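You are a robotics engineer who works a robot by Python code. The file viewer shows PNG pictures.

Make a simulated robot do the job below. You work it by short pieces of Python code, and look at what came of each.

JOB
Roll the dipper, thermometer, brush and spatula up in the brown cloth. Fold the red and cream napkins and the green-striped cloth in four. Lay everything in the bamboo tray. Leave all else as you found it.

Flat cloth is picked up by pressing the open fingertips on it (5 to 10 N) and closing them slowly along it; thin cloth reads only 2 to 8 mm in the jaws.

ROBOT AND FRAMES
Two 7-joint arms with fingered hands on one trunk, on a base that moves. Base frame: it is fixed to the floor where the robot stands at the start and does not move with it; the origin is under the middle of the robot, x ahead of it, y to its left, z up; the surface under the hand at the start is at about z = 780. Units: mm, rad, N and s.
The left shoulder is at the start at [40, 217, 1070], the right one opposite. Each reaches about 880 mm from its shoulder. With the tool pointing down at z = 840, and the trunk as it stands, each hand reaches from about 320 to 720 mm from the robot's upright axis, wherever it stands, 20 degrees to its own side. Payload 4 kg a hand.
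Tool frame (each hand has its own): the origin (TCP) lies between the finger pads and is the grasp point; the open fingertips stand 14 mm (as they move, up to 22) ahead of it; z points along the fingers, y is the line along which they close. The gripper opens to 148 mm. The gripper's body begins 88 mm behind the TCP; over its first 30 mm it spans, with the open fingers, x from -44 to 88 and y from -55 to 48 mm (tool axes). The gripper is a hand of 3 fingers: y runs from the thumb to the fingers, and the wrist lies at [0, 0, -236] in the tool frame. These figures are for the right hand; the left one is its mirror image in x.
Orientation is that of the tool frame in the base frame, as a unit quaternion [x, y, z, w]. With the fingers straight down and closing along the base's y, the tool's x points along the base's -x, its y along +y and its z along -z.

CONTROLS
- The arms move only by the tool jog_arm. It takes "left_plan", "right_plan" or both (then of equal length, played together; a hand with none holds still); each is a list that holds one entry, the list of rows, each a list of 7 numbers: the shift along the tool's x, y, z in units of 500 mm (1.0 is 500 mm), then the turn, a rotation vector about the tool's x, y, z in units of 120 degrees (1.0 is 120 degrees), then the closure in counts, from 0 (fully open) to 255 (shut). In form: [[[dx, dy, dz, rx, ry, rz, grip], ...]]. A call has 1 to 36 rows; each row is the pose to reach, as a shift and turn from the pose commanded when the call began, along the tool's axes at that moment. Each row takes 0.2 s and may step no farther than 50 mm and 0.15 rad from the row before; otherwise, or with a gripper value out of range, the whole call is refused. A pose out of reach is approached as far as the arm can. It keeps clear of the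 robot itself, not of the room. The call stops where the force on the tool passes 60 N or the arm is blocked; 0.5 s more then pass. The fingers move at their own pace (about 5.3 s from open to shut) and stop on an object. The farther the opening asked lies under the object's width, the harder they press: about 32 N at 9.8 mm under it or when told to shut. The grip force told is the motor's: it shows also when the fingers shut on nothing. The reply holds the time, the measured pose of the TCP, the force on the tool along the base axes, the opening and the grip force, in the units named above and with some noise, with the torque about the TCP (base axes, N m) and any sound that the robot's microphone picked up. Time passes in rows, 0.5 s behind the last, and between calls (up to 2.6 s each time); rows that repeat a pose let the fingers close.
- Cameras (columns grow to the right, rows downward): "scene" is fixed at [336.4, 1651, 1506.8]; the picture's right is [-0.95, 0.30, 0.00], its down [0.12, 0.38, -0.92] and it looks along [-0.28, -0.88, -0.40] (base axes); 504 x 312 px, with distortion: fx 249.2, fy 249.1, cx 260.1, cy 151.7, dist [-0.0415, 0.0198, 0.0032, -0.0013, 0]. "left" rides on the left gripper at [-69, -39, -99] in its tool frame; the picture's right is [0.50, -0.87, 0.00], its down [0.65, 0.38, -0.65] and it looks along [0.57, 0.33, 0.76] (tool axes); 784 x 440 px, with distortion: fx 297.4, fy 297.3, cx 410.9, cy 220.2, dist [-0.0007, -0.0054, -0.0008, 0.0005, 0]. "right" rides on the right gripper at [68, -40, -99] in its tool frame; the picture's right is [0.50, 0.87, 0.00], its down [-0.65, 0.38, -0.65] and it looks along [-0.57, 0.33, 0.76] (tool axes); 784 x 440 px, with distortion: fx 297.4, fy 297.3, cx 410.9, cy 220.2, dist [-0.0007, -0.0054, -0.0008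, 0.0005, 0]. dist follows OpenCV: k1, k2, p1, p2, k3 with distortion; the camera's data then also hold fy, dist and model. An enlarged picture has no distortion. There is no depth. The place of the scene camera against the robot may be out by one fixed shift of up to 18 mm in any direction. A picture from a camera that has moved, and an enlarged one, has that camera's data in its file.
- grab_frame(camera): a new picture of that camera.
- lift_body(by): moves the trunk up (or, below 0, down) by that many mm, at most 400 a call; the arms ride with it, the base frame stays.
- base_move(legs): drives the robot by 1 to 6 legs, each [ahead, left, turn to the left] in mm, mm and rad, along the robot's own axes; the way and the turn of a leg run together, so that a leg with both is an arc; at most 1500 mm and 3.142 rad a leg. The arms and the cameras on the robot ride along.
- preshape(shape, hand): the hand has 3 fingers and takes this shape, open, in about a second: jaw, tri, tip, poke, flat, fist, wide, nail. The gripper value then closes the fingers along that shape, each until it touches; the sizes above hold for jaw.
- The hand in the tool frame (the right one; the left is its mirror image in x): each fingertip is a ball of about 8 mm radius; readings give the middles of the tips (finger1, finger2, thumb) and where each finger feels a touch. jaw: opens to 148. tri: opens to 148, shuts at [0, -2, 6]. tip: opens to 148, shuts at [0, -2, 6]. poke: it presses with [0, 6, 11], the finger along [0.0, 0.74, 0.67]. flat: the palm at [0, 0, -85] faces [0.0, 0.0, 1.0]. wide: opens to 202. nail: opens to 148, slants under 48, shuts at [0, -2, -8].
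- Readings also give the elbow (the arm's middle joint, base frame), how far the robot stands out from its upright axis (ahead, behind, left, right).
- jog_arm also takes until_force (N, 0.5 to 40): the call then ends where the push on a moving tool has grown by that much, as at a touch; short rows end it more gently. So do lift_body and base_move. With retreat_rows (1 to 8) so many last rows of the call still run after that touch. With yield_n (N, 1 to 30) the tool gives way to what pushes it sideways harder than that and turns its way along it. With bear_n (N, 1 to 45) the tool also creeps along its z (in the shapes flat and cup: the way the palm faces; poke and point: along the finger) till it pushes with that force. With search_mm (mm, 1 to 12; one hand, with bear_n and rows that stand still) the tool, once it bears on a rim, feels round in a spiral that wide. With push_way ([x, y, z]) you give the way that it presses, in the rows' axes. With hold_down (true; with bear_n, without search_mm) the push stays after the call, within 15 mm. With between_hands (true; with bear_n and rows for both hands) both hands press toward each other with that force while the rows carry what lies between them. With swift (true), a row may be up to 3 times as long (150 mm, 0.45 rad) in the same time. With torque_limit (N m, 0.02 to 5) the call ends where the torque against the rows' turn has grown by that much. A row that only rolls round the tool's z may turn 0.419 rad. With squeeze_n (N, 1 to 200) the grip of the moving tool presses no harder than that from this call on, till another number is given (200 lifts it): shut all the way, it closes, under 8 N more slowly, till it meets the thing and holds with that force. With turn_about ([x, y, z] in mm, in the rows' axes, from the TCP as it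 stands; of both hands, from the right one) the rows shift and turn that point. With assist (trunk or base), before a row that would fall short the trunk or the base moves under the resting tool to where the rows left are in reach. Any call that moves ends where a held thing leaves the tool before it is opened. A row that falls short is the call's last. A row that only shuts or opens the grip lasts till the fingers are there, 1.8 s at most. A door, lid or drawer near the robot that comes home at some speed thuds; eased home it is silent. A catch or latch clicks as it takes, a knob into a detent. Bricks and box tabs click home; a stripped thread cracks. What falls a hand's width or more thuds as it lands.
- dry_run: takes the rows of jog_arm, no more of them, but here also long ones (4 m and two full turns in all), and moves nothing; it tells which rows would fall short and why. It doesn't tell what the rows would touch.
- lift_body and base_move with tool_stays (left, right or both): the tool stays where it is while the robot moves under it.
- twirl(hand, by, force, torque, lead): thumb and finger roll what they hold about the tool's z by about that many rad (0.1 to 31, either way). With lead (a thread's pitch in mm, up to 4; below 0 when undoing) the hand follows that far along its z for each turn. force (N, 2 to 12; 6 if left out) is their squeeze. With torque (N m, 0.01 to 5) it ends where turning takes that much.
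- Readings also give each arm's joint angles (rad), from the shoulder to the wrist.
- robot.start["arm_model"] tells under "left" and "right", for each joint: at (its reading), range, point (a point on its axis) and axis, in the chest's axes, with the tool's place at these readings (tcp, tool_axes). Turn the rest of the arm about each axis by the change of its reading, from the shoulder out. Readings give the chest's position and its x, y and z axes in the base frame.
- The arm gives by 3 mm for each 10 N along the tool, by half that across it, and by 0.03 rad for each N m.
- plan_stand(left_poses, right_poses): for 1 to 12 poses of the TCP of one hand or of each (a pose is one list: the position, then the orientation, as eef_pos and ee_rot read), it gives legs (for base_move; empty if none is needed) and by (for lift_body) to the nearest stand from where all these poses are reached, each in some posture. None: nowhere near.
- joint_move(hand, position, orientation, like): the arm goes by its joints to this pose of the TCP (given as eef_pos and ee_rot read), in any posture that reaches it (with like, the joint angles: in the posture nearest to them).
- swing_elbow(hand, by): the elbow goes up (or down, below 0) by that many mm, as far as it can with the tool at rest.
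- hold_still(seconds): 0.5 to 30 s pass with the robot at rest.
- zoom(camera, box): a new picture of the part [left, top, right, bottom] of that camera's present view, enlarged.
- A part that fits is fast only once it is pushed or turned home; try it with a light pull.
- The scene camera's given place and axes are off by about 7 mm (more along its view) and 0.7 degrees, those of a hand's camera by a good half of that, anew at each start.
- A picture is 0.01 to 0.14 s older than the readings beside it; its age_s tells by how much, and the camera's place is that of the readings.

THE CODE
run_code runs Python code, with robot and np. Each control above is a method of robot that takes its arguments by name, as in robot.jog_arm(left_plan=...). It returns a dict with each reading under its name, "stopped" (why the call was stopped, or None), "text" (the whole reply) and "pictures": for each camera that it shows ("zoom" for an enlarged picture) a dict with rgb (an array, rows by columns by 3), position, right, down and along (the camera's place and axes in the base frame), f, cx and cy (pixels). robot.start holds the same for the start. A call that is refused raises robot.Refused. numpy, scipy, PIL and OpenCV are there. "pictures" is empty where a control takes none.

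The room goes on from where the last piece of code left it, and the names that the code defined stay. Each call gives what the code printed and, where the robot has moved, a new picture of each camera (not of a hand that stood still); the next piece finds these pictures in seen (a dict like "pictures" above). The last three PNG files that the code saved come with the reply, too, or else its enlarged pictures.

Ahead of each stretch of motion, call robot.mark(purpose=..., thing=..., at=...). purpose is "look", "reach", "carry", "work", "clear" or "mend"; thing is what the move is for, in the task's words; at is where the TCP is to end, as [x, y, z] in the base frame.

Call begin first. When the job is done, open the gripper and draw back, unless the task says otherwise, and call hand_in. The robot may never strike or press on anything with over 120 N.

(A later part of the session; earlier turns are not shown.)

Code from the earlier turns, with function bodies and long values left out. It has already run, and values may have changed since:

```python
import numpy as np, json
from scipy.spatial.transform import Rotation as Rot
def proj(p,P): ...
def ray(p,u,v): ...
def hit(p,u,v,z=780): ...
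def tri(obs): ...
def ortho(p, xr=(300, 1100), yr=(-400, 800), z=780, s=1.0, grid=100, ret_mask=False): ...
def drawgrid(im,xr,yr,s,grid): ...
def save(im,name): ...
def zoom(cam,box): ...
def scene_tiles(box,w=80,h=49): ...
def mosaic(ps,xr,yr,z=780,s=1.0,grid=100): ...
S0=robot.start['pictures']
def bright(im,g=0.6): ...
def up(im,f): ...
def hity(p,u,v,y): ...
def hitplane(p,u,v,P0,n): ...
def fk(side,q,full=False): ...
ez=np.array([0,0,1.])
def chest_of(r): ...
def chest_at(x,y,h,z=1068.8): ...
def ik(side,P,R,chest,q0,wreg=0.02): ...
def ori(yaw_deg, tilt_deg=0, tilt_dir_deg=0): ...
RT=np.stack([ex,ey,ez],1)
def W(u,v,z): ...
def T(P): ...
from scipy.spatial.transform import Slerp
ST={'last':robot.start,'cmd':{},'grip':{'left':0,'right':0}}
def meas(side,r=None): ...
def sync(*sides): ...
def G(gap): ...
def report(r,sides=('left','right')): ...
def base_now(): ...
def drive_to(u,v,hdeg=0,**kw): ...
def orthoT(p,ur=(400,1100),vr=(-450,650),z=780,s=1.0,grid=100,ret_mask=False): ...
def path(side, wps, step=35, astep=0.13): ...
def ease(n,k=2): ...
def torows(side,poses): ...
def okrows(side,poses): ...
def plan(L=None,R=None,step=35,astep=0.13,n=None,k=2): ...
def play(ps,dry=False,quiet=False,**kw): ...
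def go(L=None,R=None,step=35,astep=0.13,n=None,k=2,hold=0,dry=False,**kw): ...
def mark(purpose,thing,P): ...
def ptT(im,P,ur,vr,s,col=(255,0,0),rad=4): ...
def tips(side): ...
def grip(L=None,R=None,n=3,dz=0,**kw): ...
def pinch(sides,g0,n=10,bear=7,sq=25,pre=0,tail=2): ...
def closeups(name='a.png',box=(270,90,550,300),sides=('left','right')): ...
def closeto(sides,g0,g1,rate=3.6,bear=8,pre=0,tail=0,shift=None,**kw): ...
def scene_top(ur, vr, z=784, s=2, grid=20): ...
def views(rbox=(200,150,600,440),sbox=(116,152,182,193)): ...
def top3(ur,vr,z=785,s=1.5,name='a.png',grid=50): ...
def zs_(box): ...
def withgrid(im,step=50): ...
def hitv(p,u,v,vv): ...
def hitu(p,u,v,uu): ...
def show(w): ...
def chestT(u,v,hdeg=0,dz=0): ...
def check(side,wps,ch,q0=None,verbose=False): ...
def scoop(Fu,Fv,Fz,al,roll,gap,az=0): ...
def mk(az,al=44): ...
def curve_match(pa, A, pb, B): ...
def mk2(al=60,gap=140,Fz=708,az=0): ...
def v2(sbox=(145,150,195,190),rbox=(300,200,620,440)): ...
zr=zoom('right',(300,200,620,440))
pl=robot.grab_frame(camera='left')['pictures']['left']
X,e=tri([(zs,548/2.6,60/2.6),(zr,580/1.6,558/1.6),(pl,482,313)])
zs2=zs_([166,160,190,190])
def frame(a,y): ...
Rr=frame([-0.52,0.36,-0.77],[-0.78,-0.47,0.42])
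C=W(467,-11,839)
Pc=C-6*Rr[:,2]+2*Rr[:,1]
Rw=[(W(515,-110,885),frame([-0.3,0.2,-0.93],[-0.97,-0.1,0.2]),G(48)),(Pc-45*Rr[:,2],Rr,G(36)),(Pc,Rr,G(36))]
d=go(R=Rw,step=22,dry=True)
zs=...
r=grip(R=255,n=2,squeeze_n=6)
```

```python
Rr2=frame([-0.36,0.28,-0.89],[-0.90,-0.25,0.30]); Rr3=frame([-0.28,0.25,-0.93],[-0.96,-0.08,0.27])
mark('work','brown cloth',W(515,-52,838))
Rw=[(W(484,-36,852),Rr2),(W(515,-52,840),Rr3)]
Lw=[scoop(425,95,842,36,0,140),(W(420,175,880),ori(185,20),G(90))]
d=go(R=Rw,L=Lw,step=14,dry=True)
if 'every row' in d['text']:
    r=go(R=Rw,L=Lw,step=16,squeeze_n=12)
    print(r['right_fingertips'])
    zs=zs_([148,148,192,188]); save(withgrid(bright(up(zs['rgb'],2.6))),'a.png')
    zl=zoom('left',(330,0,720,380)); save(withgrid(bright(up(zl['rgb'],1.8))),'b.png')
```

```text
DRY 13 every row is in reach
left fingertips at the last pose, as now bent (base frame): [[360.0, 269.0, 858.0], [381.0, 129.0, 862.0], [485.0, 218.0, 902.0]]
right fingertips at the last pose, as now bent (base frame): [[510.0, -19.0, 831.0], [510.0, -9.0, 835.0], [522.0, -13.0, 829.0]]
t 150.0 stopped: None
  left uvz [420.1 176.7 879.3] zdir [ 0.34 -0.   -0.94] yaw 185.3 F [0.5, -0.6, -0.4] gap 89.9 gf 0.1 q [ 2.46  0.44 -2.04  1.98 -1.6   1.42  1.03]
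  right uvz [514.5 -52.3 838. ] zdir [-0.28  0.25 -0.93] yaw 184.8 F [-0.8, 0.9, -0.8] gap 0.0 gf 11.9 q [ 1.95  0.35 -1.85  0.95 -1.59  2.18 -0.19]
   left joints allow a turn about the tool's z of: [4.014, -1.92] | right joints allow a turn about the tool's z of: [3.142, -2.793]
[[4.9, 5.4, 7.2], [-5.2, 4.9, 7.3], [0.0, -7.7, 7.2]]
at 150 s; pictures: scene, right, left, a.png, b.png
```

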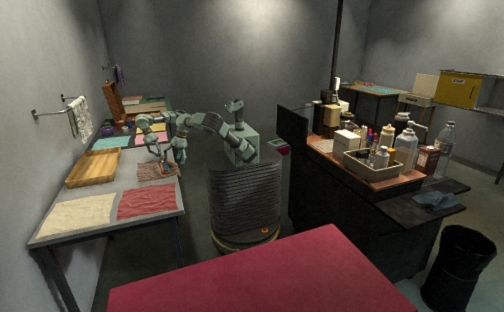

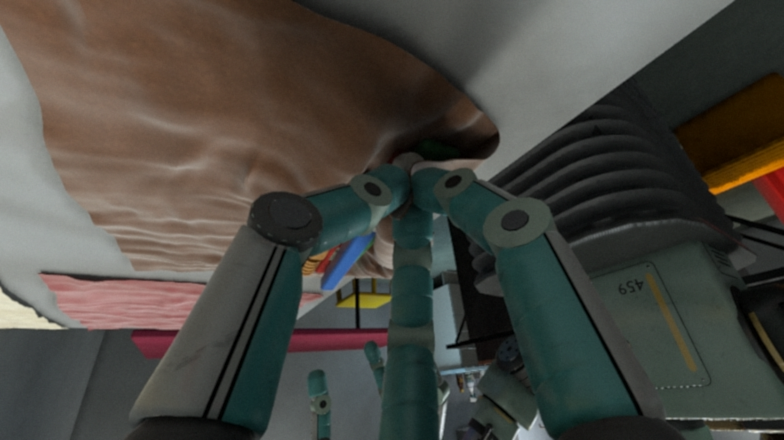

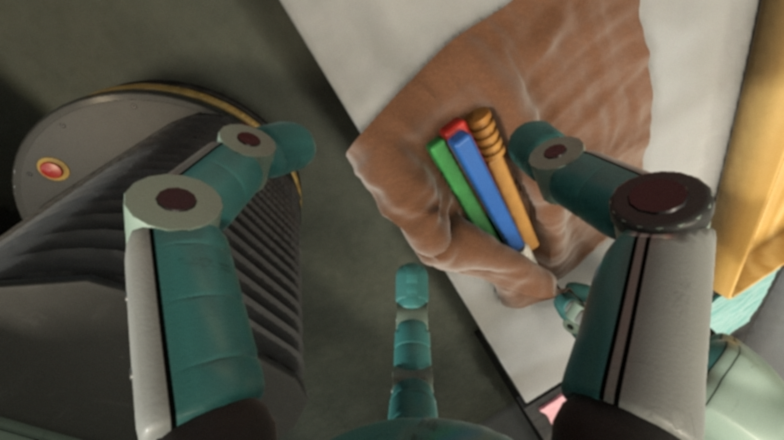

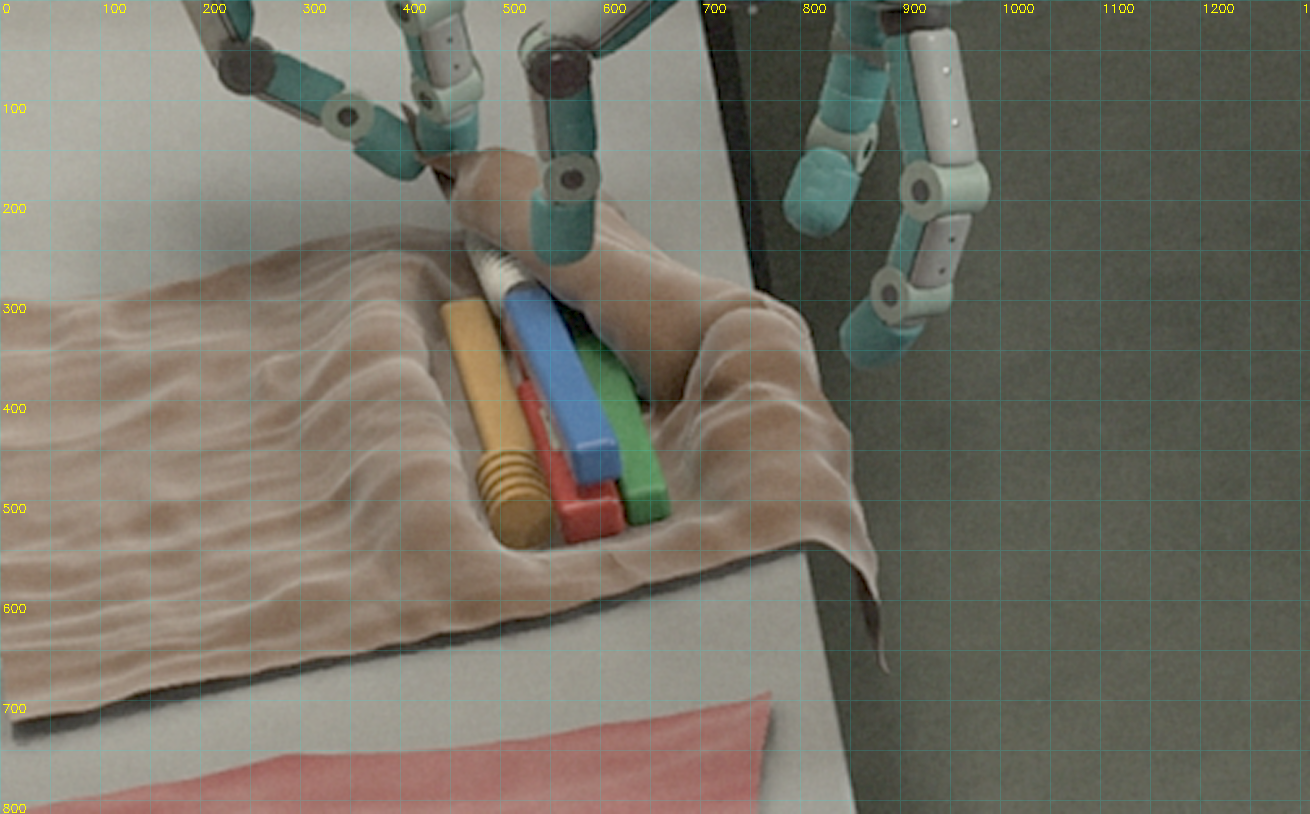

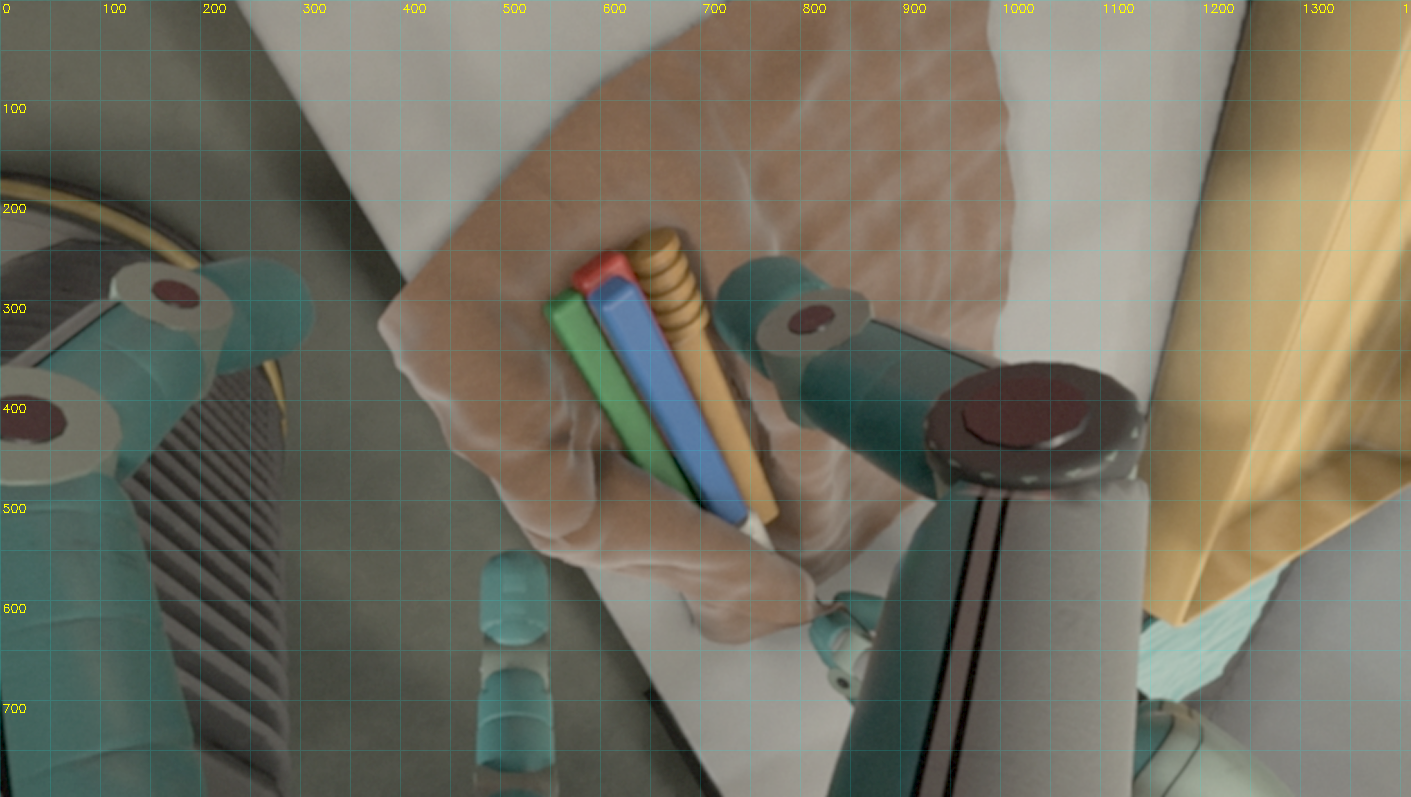

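```python
side_px=np.array([(700,560),(820,542),(850,560),(872,585),(880,630),(888,672)])/2.6
near_px=np.array([(700,280),(780,300),(810,340),(850,440),(865,520),(880,580),(888,672)])/2.6
for o in curve_match(zl,np.array([(500,185),(410,283),(379,322)])/1.8,zs,side_px): print('side',o)
for o in curve_match(zl,np.array([(379,325),(400,372),(445,440),(490,480),(540,548),(600,570),(680,590)])/1.8,zs,near_px): print('sil',o)
for v_ in (130,145,160,175): print(v_,T(hitv(zs,888/2.6,672/2.6,v_)).round(0), proj(zl,hitv(zs,888/2.6,672/2.6,v_))*1.8)
def frame_hook(a,n,k):
    # tip k (0 thumb, 1, 2 fingers) lies along n
    a=np.array(a,float);a/=np.linalg.norm(a); n=np.array(n,float); n-=a*(n@a); n/=np.linalg.norm(n)
    y=Rot.from_rotvec(a*np.radians(120*k)).apply(-n)
    return frame(a,y)
def flip_wps(k,C0,total=225):
    a0=np.array([0.55,-0.80,-0.25]);a0/=np.linalg.norm(a0); af=np.array([-0.1,-0.72,-0.68]);af/=np.linalg.norm(af)
    R0=frame_hook(a0,[0.82,0.57,0],k); sw=np.cross(a0,af); sw=sw/np.linalg.norm(sw)*np.arccos(a0@af)
    pts=[C0,C0+[-22,4,28],[380,165,822],[410,172,858],[460,176,872],[510,178,850],[540,178,815]]
    out=[]
    for p,t,s in zip(pts,[0,0.18,0.36,0.55,0.72,0.88,1],[0,0.15,0.35,0.55,0.75,0.9,1]):
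        Rm=Rot.from_rotvec(RT@sw*s).as_matrix()@R0@Rot.from_euler('z',-np.radians(total*t)).as_matrix()
        out.append((W(*p)-6*Rm[:,2],Rm,255))
    return out
ch=chest_of(ST['last'])
for k in (0,1,2):
    w=flip_wps(k,np.array([397.,155,750]),200); print('k',k); print(check('left',w,ch,verbose=True))
w=flip_wps(0,np.array([397.,155,750]),200)
m0=np.array([0.14,-0.2,0.97]); ml=w[0][1].T@(RT@m0)
print([ (RT.T@x[1]@ml).round(2) for x in w])
```

```text
side (array([454., 197., 789.]), np.float64(4.1))
side (array([419., 182., 779.]), np.float64(0.2))
side (array([402., 168., 754.]), np.float64(0.5))
sil (array([407., 195., 833.]), np.float64(0.0))
sil (array([402., 169., 805.]), np.float64(0.5))
sil (array([401., 127., 784.]), np.float64(1.2))
sil (array([406., 112., 801.]), np.float64(0.0))
sil (array([406.,  48., 780.]), np.float64(0.0))
sil (array([425.,  35., 798.]), np.float64(0.2))
sil (array([446., -15., 788.]), np.float64(9.7))
130 [400. 130. 703.] [406.49 353.47]
145 [401. 145. 711.] [392.98 333.6 ]
160 [401. 160. 719.] [377.91 311.42]
175 [402. 175. 727.] [360.98 286.51]
k 0
   [ 0.83  1.07 -1.06  2.44 -2.69  0.57  2.07] 0.0 0.0 elbow [153. 602. 779.]
   [ 0.9   1.1  -0.95  2.48 -2.29  0.71  2.42] 0.2 0.0 elbow [156. 609. 800.]
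   [ 1.08  1.05 -0.84  2.36 -1.86  0.97  2.71] 0.0 0.0 elbow [184. 600. 825.]
   [ 1.91  1.04 -1.72  2.1  -1.16  0.76  2.97] 0.0 0.0 elbow [195. 596. 969.]
   [ 2.21  0.8  -2.16  1.74 -0.61  0.94  2.97] 0.0 0.0 elbow [ 225.  540. 1051.]
   [ 2.23  0.5  -2.54  1.36 -0.22  1.25  2.97] 2.4 0.03 elbow [ 271.  454. 1086.]
   [ 1.86  0.23 -2.54  0.49 -0.53  2.1   2.97] 30.8 0.16 elbow [348. 360. 982.]
(np.float64(46.6), np.float64(0.03))
k 1
   [ 0.98  1.1  -1.26  2.44 -2.83  0.52  0.18] 0.0 0.0 elbow [161. 607. 804.]
   [ 1.09  1.14 -1.18  2.48 -2.36  0.6   0.48] 0.2 0.0 elbow [159. 615. 831.]
   [ 1.24  1.1  -1.06  2.36 -1.8   0.83  0.66] 0.0 0.0 elbow [179. 609. 855.]
   [ 1.39  0.99 -1.03  2.1  -1.54  1.13  0.99] 0.0 0.0 elbow [217. 586. 879.]
   [ 1.53  0.84 -1.12  1.74 -1.45  1.42  1.25] 0.0 0.0 elbow [262. 548. 906.]
   [ 1.59  0.69 -1.25  1.39 -1.44  1.61  1.51] 0.0 0.0 elbow [296. 505. 919.]
   [ 1.6   0.58 -1.34  1.14 -1.45  1.73  1.7 ] 0.0 0.0 elbow [318. 470. 919.]
(np.float64(0.3), np.float64(0.03))
k 2
   [ 1.63  1.07 -2.06  2.44 -0.24 -0.5   2.38] 0.0 0.0 elbow [195. 603. 901.]
   [ 1.85  1.11 -2.11  2.48  0.19 -0.34  2.66] 0.1 0.0 elbow [178. 611. 938.]
   [ 1.96  1.12 -1.95  2.36  1.7  -0.37  2.01] 0.0 0.0 elbow [170. 612. 961.]
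   [ 2.    1.03 -1.84  2.1   2.43 -0.7   2.24] 0.0 0.0 elbow [192. 594. 984.]
   [ 2.05  0.85 -1.91  1.73  2.83 -1.02  2.63] 0.0 0.0 elbow [ 233.  552. 1014.]
   [ 1.94  0.78 -1.92  1.58  2.83 -1.03  2.97] 19.9 0.17 elbow [261. 531. 996.]
   [ 1.92  0.77 -2.09  1.63  2.83 -0.74  2.97] 46.8 0.41 elbow [265. 530. 986.]
(np.float64(87.8), np.float64(0.03))
[array([ 0.14, -0.2 ,  0.97]), array([0.66, 0.08, 0.75]), array([0.94, 0.28, 0.21]), array([ 0.79,  0.46, -0.4 ]), array([ 0.33,  0.6 , -0.73]), array([-0.22,  0.65, -0.73]), array([-0.59,  0.6 , -0.54])]
at 150 s; pictures: none, as the robot has not moved
```

```python
X,e=tri([(S0['right'],752,120),(S0['left'],303,213)]);print('stool corner?',X,e)
a0=np.array([0.6,-0.79,-0.14]);a0/=np.linalg.norm(a0)
R0=frame_hook(a0,[0.8,0.6,0],1)
C0=np.array([401.,150,735])
pre=W(*(C0-60*a0))
Rnow=ST['cmd']['left'][1]
sl=Slerp([0,1],Rot.from_matrix([Rnow,R0])); print(np.degrees(np.linalg.norm(Rot.from_matrix(Rnow.T@R0).as_rotvec())))
Lw=[(W(365,205,855),sl(0.35).as_matrix(),G(64)),(W(340,218,790),sl(0.75).as_matrix(),G(44)),(pre,R0,G(34))]
for w in Lw: show(w)
print(check('left',Lw,ch,verbose=True))
mark('reach','brown cloth',pre)
d=go(L=Lw,step=25,dry=True)
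if 'every row' in d['text']:
    r=go(L=Lw,step=25); print(r['left_elbow'])
    zs=zs_([160,155,200,195]); save(withgrid(bright(up(zs['rgb'],2.6))),'a.png')
    zl2=zoom('left',(220,20,620,360)); save(withgrid(bright(up(zl2['rgb'],1.8))),'b.png')
```

```text
stool corner? [202.74 694.49 425.14] [np.float64(5.427420129876725), np.float64(5.427420129876675)]
99.20909075466675
TCP [365. 205. 855.] tips [array([368., 241., 837.]), array([344., 176., 836.]), array([396., 193., 879.])] wrist [ 209.  258. 1024.]
TCP [340. 218. 790.] tips [array([361., 239., 782.]), array([326., 203., 767.]), array([347., 201., 815.])] wrist [167. 355. 873.]
TCP [365. 197. 743.] tips [array([389., 208., 743.]), array([357., 187., 721.]), array([361., 183., 764.])] wrist [224. 383. 776.]
   [ 2.68  0.61 -2.31  2.48 -2.05  0.92  1.3 ] 16.3 0.06 elbow [ 153.  487. 1173.]
   [ 1.98  1.32 -2.21  2.48 -2.83  0.34  0.81] 52.9 0.19 elbow [108. 643. 932.]
   [ 0.41  1.17 -0.78  2.48 -2.83  0.35  0.08] 1.5 0.01 elbow [ 81. 623. 762.]
(np.float64(72.0), np.float64(0.03))
DRY 16 left hand would fall short: row 6, 7, 8, 9, 10, 11, 12, 13, 14, 15, 16 (row 6: joint 4 at its end (1 is at the shoulder); short by 10.0 mm and 0.105 rad; another posture of the arm reaches the last pose; with assist the robot looks for a place from which the rows are in reach)
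left fingertips at the last pose, as now bent (base frame): [[394.0, 254.0, 743.0], [330.0, 206.0, 697.0], [338.0, 197.0, 788.0]]
at 150 s; pictures: scene
```

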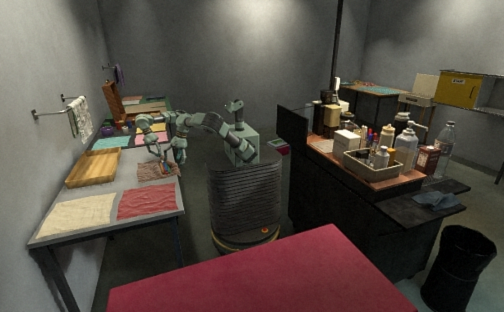

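```python
a0=np.array([0.57,-0.81,-0.15]);a0/=np.linalg.norm(a0)
R0=frame_hook(a0,[0.81,0.57,0],1); pre=W(*(C0-58*a0))
Rm1=Slerp([0,1],Rot.from_matrix([Rnow,R0]))
def mkL():
    Ra=Rot.from_rotvec(ez*np.radians(-18)).as_matrix()@Rm1(0.33).as_matrix(); Rb_=Rot.from_rotvec(ez*np.radians(-14)).as_matrix()@Rm1(0.72).as_matrix()
    return [(W(385,210,858),Ra,G(66)),(W(358,218,800),Rb_,G(44)),(pre,R0,G(34))]
Lw=mkL()
for w in Lw: show(w)
c2=(ch[0]+120*ez,ch[1]); res=check('left',Lw,c2,verbose=True); print(res)
if res[0]<2:
    r=robot.lift_body(by=120,tool_stays='both'); ST['last']=r; sync(); report(r)
    d=go(L=Lw,step=25,dry=True)
    if 'every row' in d['text'] and not r['stopped']:
        r=go(L=Lw,step=25); print(r['left_elbow'])
        zs=zs_([160,155,200,195]); save(withgrid(bright(up(zs['rgb'],2.6))),'a.png')
        zl2=zoom('left',(220,20,620,360)); save(withgrid(bright(up(zl2['rgb'],1.8))),'b.png')
```

```text
TCP [385. 210. 858.] tips [array([398., 245., 840.]), array([355., 189., 839.]), array([412., 189., 882.])] wrist [ 256.  306. 1031.]
TCP [358. 218. 800.] tips [array([383., 234., 791.]), array([340., 207., 778.]), array([362., 200., 824.])] wrist [226. 391. 891.]
TCP [368. 197. 744.] tips [array([392., 206., 743.]), array([359., 188., 721.]), array([363., 182., 764.])] wrist [234. 388. 779.]
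   [ 2.24  0.81 -2.39  2.48 -2.56  0.79  1.17] 9.9 0.03 elbow [ 218.  547. 1171.]
   [ 0.73  1.27 -1.2   2.47 -2.83  0.46  0.33] 0.0 0.0 elbow [ 96. 635. 929.]
   [ 0.24  1.05 -0.88  2.2  -2.83  0.04 -0.04] 0.0 0.0 elbow [ 62. 601. 833.]
(np.float64(13.3), np.float64(0.03))
at 150 s; pictures: none, as the robot has not moved
```

```python
Lw=mkL(); Lw[0]=(W(412,218,864),)+Lw[0][1:]; Lw[1]=(W(374,230,808),)+Lw[1][1:]
res=check('left',Lw,c2,verbose=True); print(res)
if res[0]<2:
    r=robot.lift_body(by=120,tool_stays='both'); ST['last']=r; sync(); report(r)
    d=go(L=Lw,step=25,dry=True)
    if 'every row' in d['text'] and not r['stopped']:
        r=go(L=Lw,step=25); print(r['left_elbow'])
        zs=zs_([160,155,200,195]); save(withgrid(bright(up(zs['rgb'],2.6))),'a.png')
        zl2=zoom('left',(220,20,620,360)); save(withgrid(bright(up(zl2['rgb'],1.8))),'b.png')
```

```text
[ 2.06  0.93 -2.13  2.44 -2.47  0.95  0.91] 0.0 0.0 elbow [ 216.  572. 1122.]
   [ 1.    1.3  -1.45  2.42 -2.83  0.36  0.44] 0.0 0.0 elbow [105. 639. 958.]
   [ 0.24  1.05 -0.88  2.2  -2.83  0.04 -0.04] 0.0 0.0 elbow [ 62. 601. 833.]
(np.float64(0.0), np.float64(0.03))
t 152.5 stopped: None
  left uvz [420.1 175.8 878.7] zdir [ 0.34 -0.   -0.94] yaw 185.2 F [0.5, 0.1, -0.2] gap 89.9 gf 0.0 q [ 2.26  0.4  -2.16  2.15 -1.87  1.21  1.4 ]
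  right uvz [514.7 -52.  837.2] zdir [-0.28  0.25 -0.93] yaw 184.8 F [-1.3, 1.3, -1.1] gap 0.0 gf 12.1 q [ 1.73  0.42 -1.79  1.11 -1.61  1.91 -0.01]
DRY 17 every row is in reach
left fingertips at the last pose, as now bent (base frame): [[398.0, 251.0, 744.0], [332.0, 206.0, 699.0], [341.0, 196.0, 789.0]]
t 156.7 stopped: None
  left uvz [368.2 197.3 744.1] zdir [ 0.57 -0.81 -0.15] yaw 49.8 F [-1.3, 4.8, -1.0] gap 33.0 gf 0.0 q [ 0.21  1.05 -0.86  2.22 -2.88  0.05 -0.01]
   left joints allow a turn about the tool's z of: [2.967, -4.887]
[16.0, 604.0, 832.0]
at 157 s; pictures: scene, left, a.png, b.png
```

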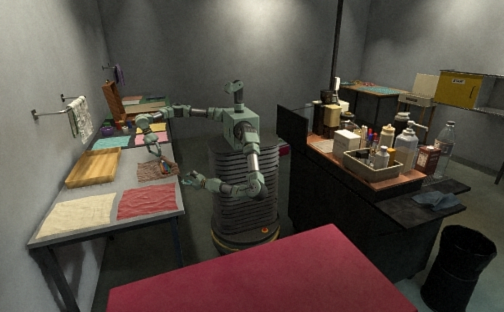

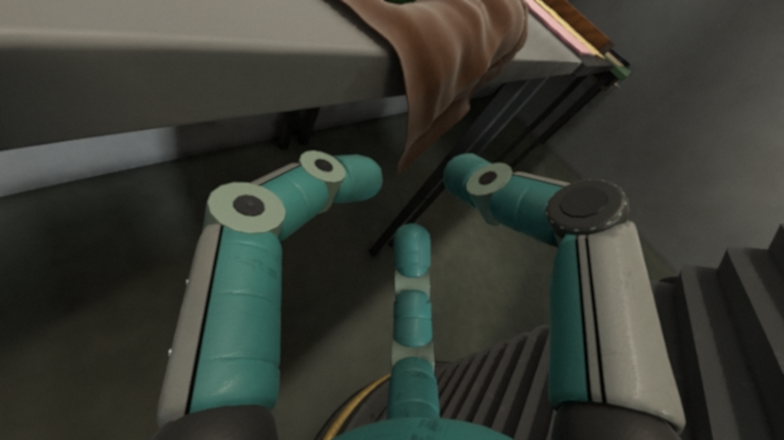

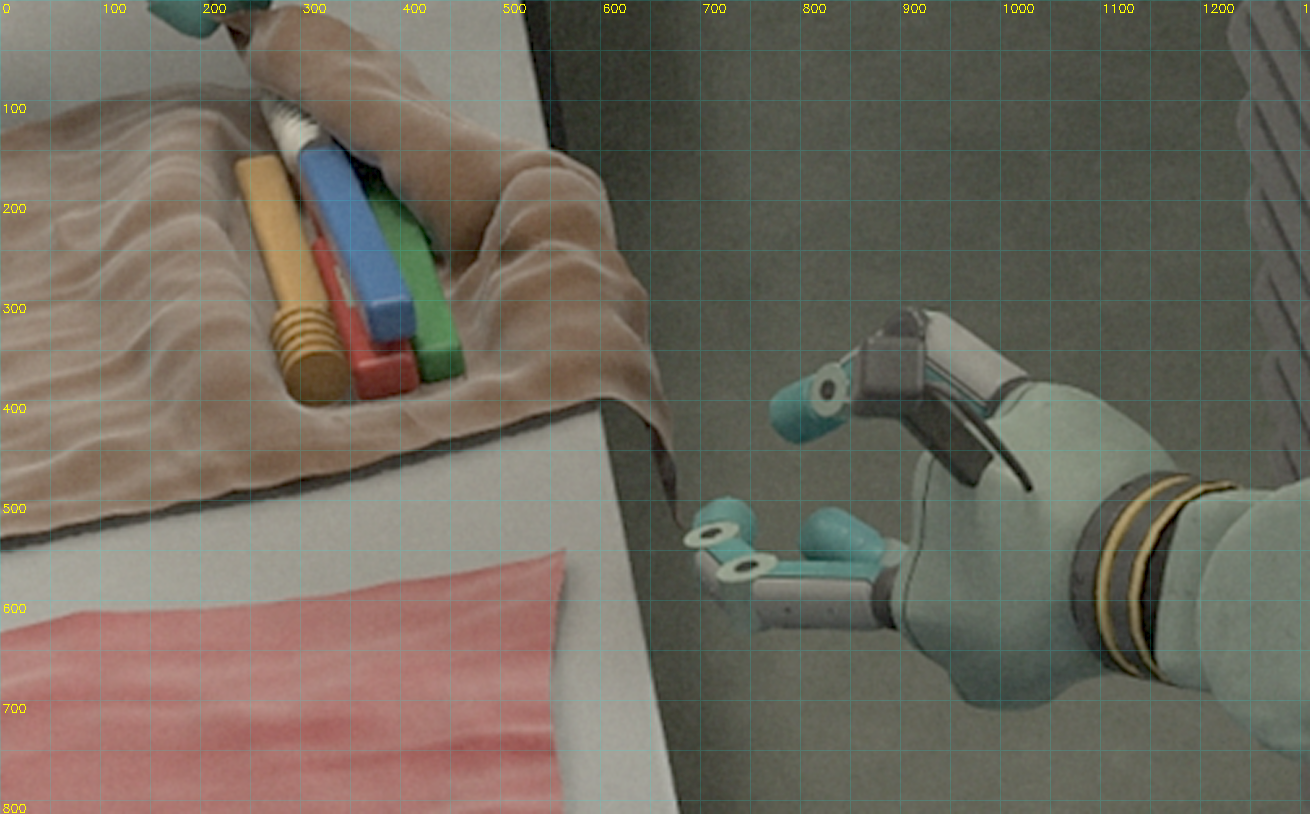

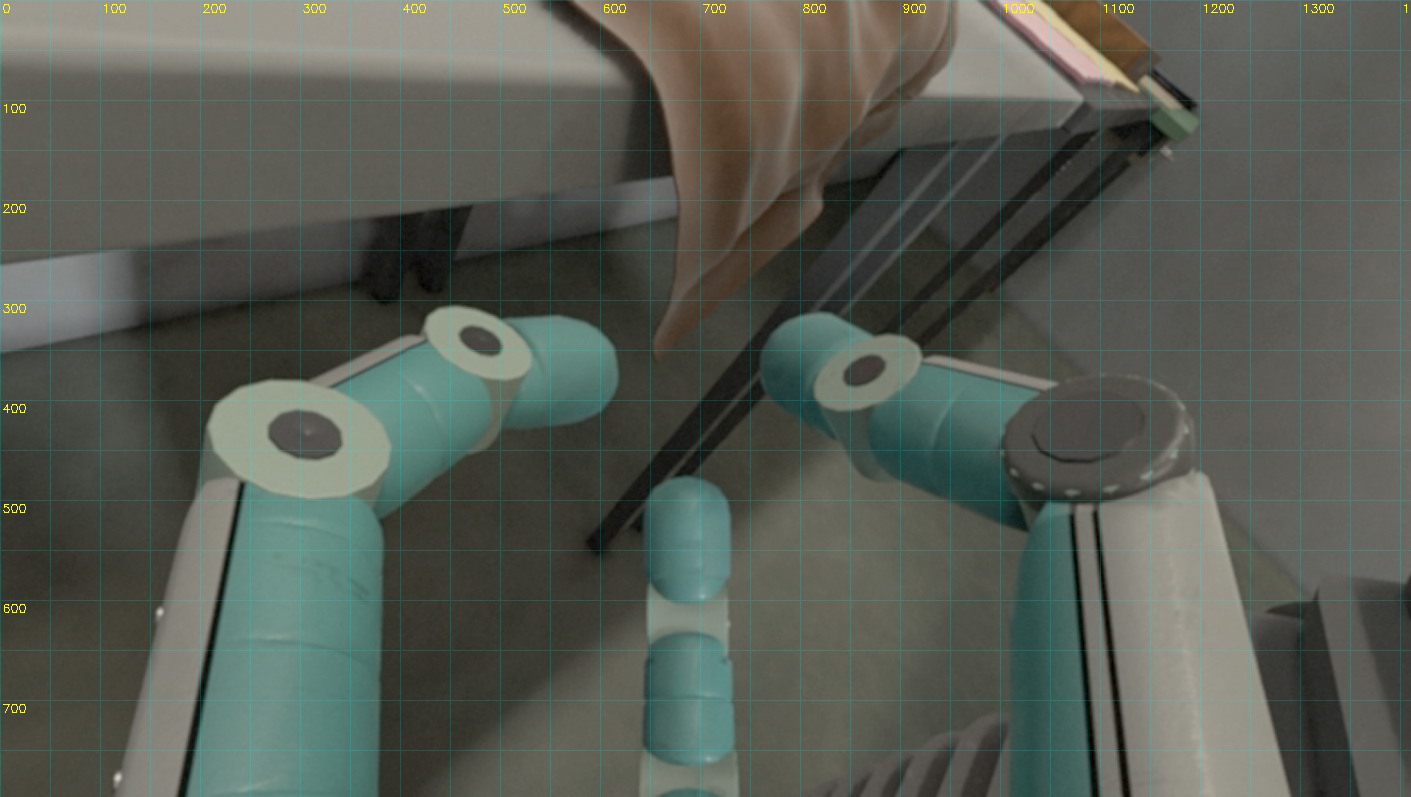

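```python
X,e=tri([(zs,683/2.6,528/2.6),(zl2,657/1.8,360/1.8)]);print('corner',T(X),np.round(e,1))
for o in curve_match(zl2,np.array([(670,310),(678,250),(675,170),(655,85)])/1.8,zs,np.array([(600,398),(630,405),(652,425),(662,460),(672,500),(683,528)])/2.6): print('side',o)
for a in [(700,305),(750,262),(820,212),(830,165)]: print('near edge',T(hitu(zl2,a[0]/1.8,a[1]/1.8,402)).round(0))
print('table face',[T(hitu(zl2,a/1.8,b/1.8,421)).round(0) for a,b in[(300,65),(300,226),(600,85),(600,185)]])
```

```text
corner [400.33 141.67 709.21] [0.6 0.6]
side (array([403., 148., 727.]), np.float64(0.1))
side (array([405., 160., 749.]), np.float64(0.0))
side (array([409., 173., 768.]), np.float64(0.0))
side (array([420., 175., 777.]), np.float64(0.2))
near edge [402. 134. 726.]
near edge [402. 120. 739.]
near edge [402.  95. 752.]
near edge [402. 115. 770.]
table face [array([421., 242., 778.]), array([421., 239., 754.]), array([421., 189., 776.]), array([421., 175., 754.])]
at 157 s; pictures: none, as the robot has not moved
```

```python
a0=np.array([0.57,-0.815,-0.10]);a0/=np.linalg.norm(a0)
R0=frame_hook(a0,[0.82,0.57,0],1); C0=np.array([402.,139,731]); Pg=W(*(C0-6*a0))
mark('reach','brown cloth',Pg)
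r=go(L=[(W(*(C0-35*a0+[2,1,0])),R0,G(34)),(Pg,)],step=12,k=1)
save(bright(up(zoom('left',(220,20,620,360))['rgb'],1.3)),'a.png')
```

```text
t 158.6 stopped: None
  left uvz [398.8 144.  732.2] zdir [ 0.57 -0.81 -0.1 ] yaw 45.1 F [-1.1, 5.3, -1.0] gap 33.6 gf 0.0 q [ 0.3   0.85 -0.91  2.11 -2.7   0.11 -0.29]
   left joints allow a turn about the tool's z of: [2.793, -4.887]
at 159 s; pictures: scene, left, a.png
```

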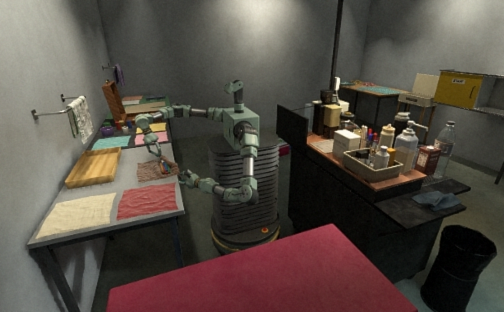

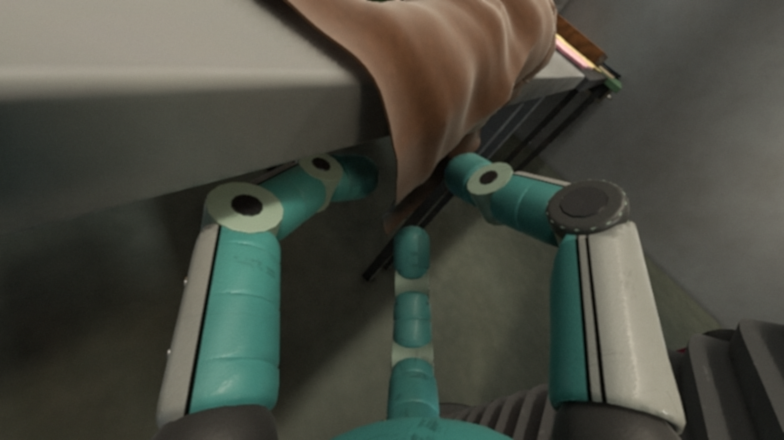

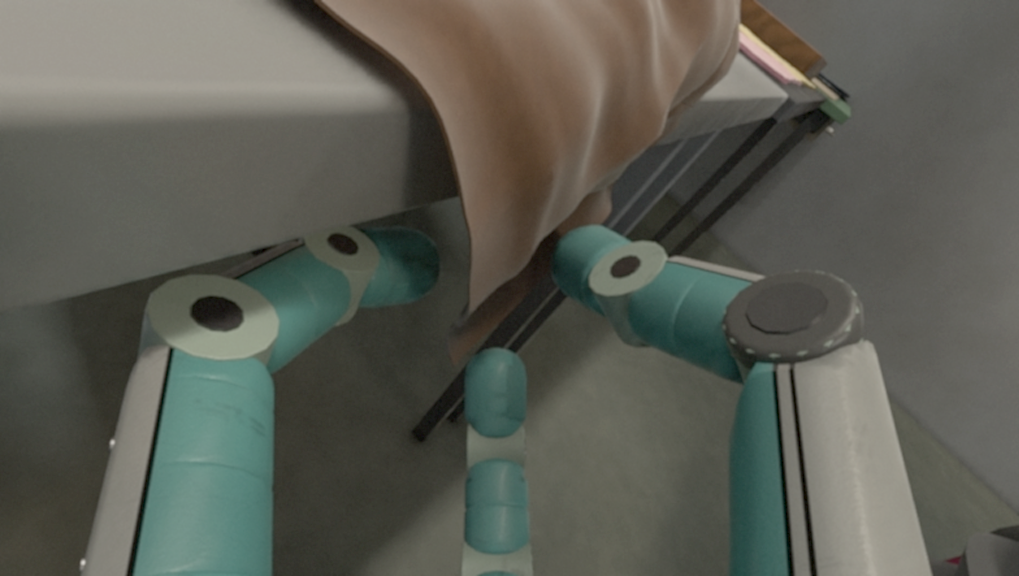

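```python
mark('work','brown cloth',Pg)
r=grip(L=255,n=2,squeeze_n=6); print(r['left_fingertips'])
af=np.array([-0.05,-0.70,-0.71]);af/=np.linalg.norm(af)
sw=np.cross(a0,af); sw=sw/np.linalg.norm(sw)*np.arccos(a0@af)
pts=[(383,149,748),(372,165,790),(385,175,835),(425,182,866),(475,186,868),(520,188,845),(538,188,820)]
Lf=[]
for p,t,s in zip(pts,[0.14,0.34,0.52,0.68,0.82,0.93,1],[0.08,0.28,0.5,0.68,0.82,0.93,1]):
    Rm=Rot.from_rotvec(RT@sw*s).as_matrix()@R0@Rot.from_euler('z',-np.radians(205*t)).as_matrix()
    Lf.append((W(*p)-6*Rm[:,2],Rm,255))
print(check('left',Lf,chest_of(ST['last']),verbose=True))
d=go(L=Lf,step=16,dry=True)
save(bright(up(zoom('left',(260,60,560,320))['rgb'],1.3)),'a.png')
```

```text
t 160.7 stopped: None
  left uvz [398.8 144.  732.4] zdir [ 0.57 -0.81 -0.1 ] yaw 44.8 F [-1.5, 5.4, -0.9] gap 0.0 gf 6.0 q [ 0.3   0.85 -0.9   2.11 -2.7   0.11 -0.29]
   left_mean force: [-1.05, 5.33, -1.02] | right_mean force: [-0.77, 0.62, -0.4] | left joints allow a turn about the tool's z of: [2.793, -4.887]
[[-9.8, 7.0, 7.9], [7.0, 4.1, 7.8], [-0.5, -4.5, 7.9]]
   [ 0.31  0.93 -0.88  2.2  -2.42  0.2  -0.04] 0.0 0.0 elbow [ 87. 573. 803.]
   [ 0.42  1.01 -0.77  2.31 -2.07  0.54  0.39] 0.0 0.0 elbow [102. 594. 839.]
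   [ 0.68  0.99 -0.72  2.26 -1.86  0.94  0.87] 0.0 0.0 elbow [149. 591. 870.]
   [ 0.94  0.89 -0.77  2.03 -1.76  1.28  1.25] 0.0 0.0 elbow [207. 567. 897.]
   [ 1.11  0.77 -0.86  1.73 -1.75  1.51  1.52] 0.0 0.0 elbow [254. 534. 918.]
   [ 1.21  0.65 -0.96  1.43 -1.78  1.65  1.68] 0.0 0.0 elbow [288. 498. 932.]
   [ 1.24  0.58 -1.02  1.26 -1.8   1.72  1.79] 0.0 0.0 elbow [303. 475. 935.]
(np.float64(0.0), np.float64(0.21))
DRY 31 every row is in reach
left fingertips at the last pose, as now bent (base frame): [[515.0, 218.0, 826.0], [531.0, 223.0, 821.0], [523.0, 227.0, 817.0]]
at 161 s; pictures: scene, left, a.png
```

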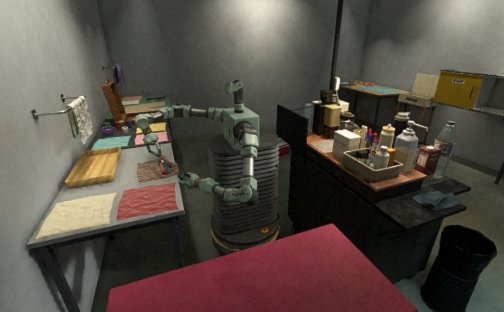

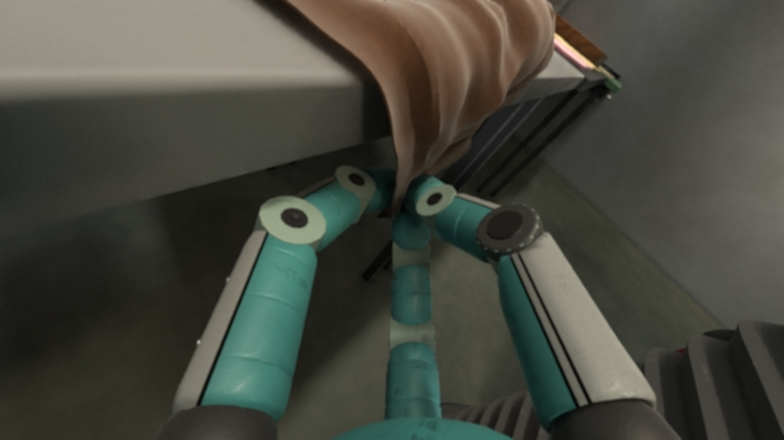

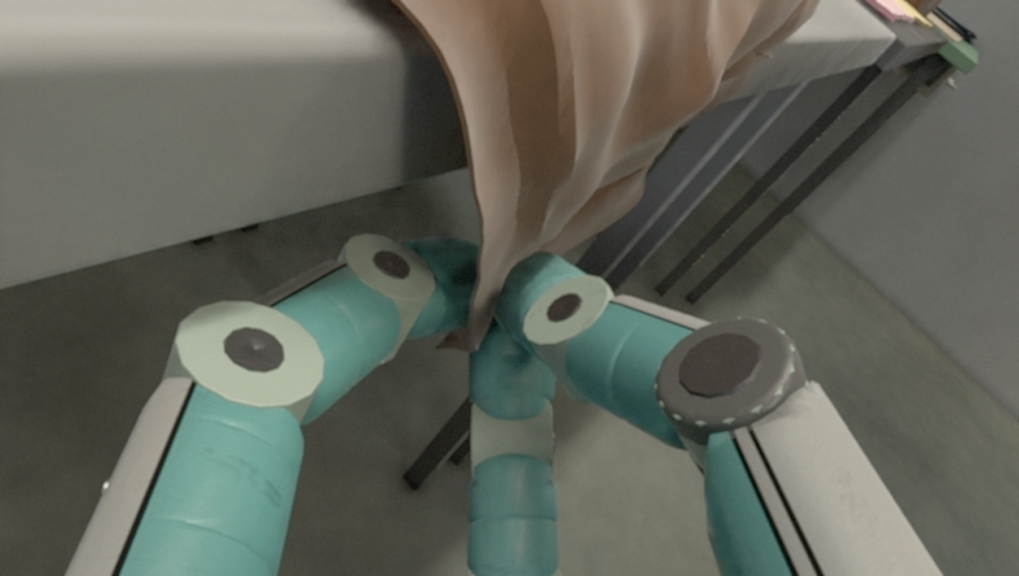

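```python
mark('work','brown cloth',Lf[-2][0])
r=go(L=Lf[:-1],step=16,squeeze_n=11); print(r['left_fingertips'])
zs=zs_([145,148,190,186]); save(withgrid(bright(up(zs['rgb'],2.6))),'a.png')
save(bright(up(zoom('right',(150,20,600,330))['rgb'],1.6)),'b.png')
```

```text
t 167.6 stopped: None
  left uvz [520.6 193.  850.1] zdir [-0.   -0.73 -0.68] yaw 264.5 F [-2.1, 2.9, 0.1] gap 0.0 gf 11.0 q [ 1.13  0.61 -0.78  1.46 -1.94  1.79  1.66]
   left joints allow a turn about the tool's z of: [4.712, -1.396]
[[-8.9, 7.3, 7.9], [7.0, 4.1, 7.8], [-0.5, -4.5, 7.9]]
at 168 s; pictures: scene, left, a.png, b.png
```

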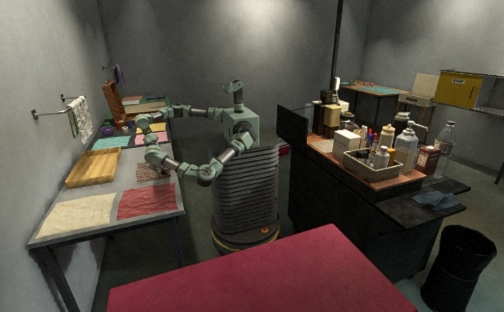

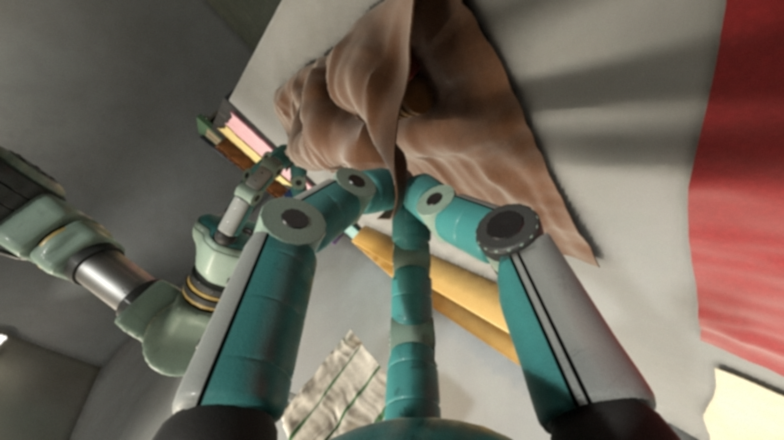

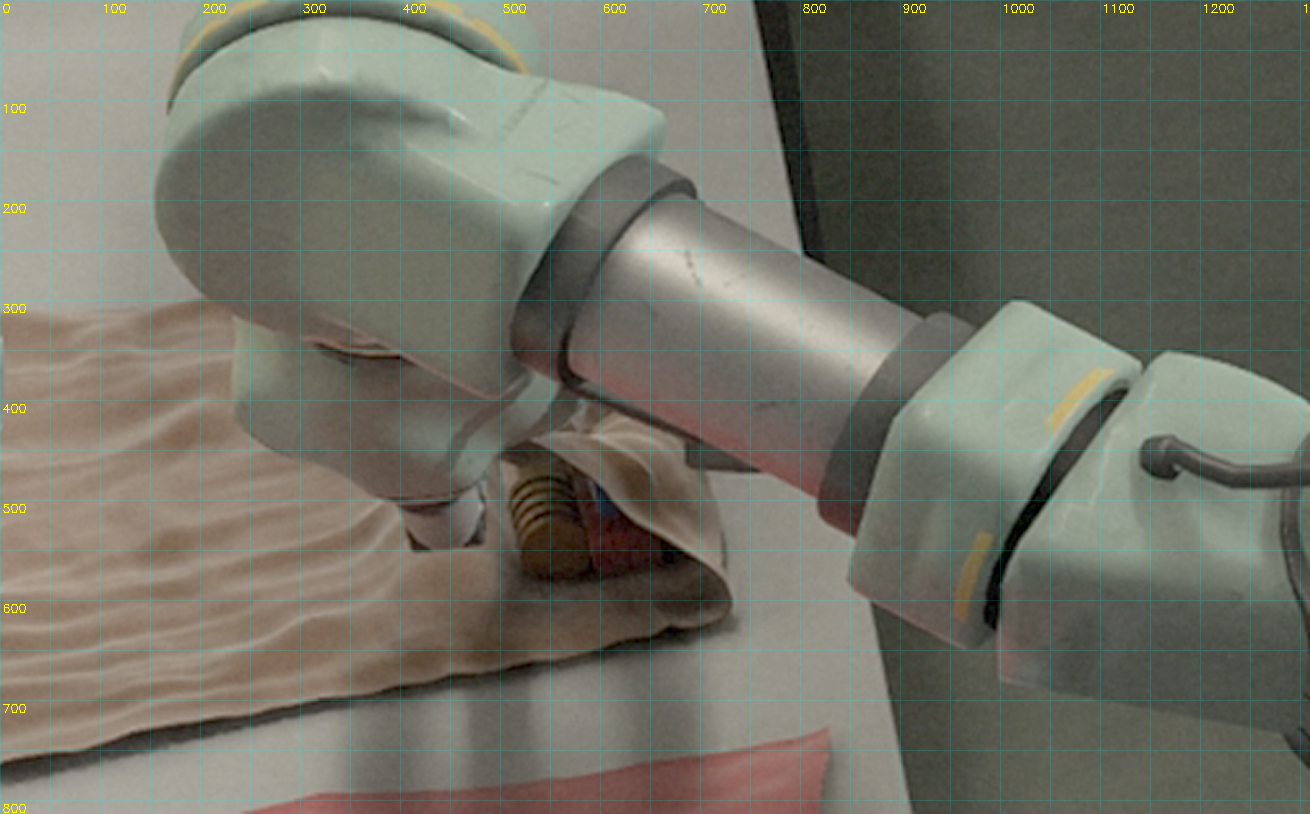

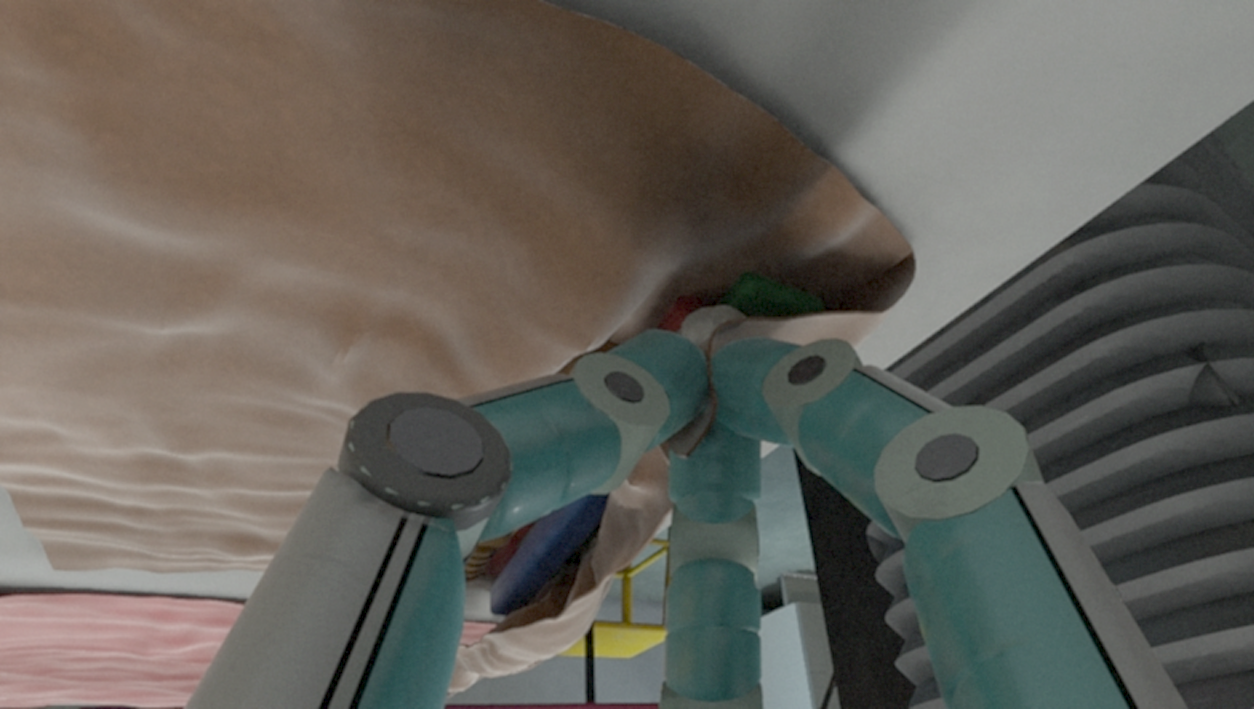

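```python
zl=zoom('left',(240,0,560,230)); save(withgrid(bright(up(zl['rgb'],1.8))),'a.png')
zr=zoom('right',(270,190,430,310)); save(withgrid(bright(up(zr['rgb'],1.6),0.5)),'b.png')
```

```text
at 168 s; pictures: a.png, b.png
```

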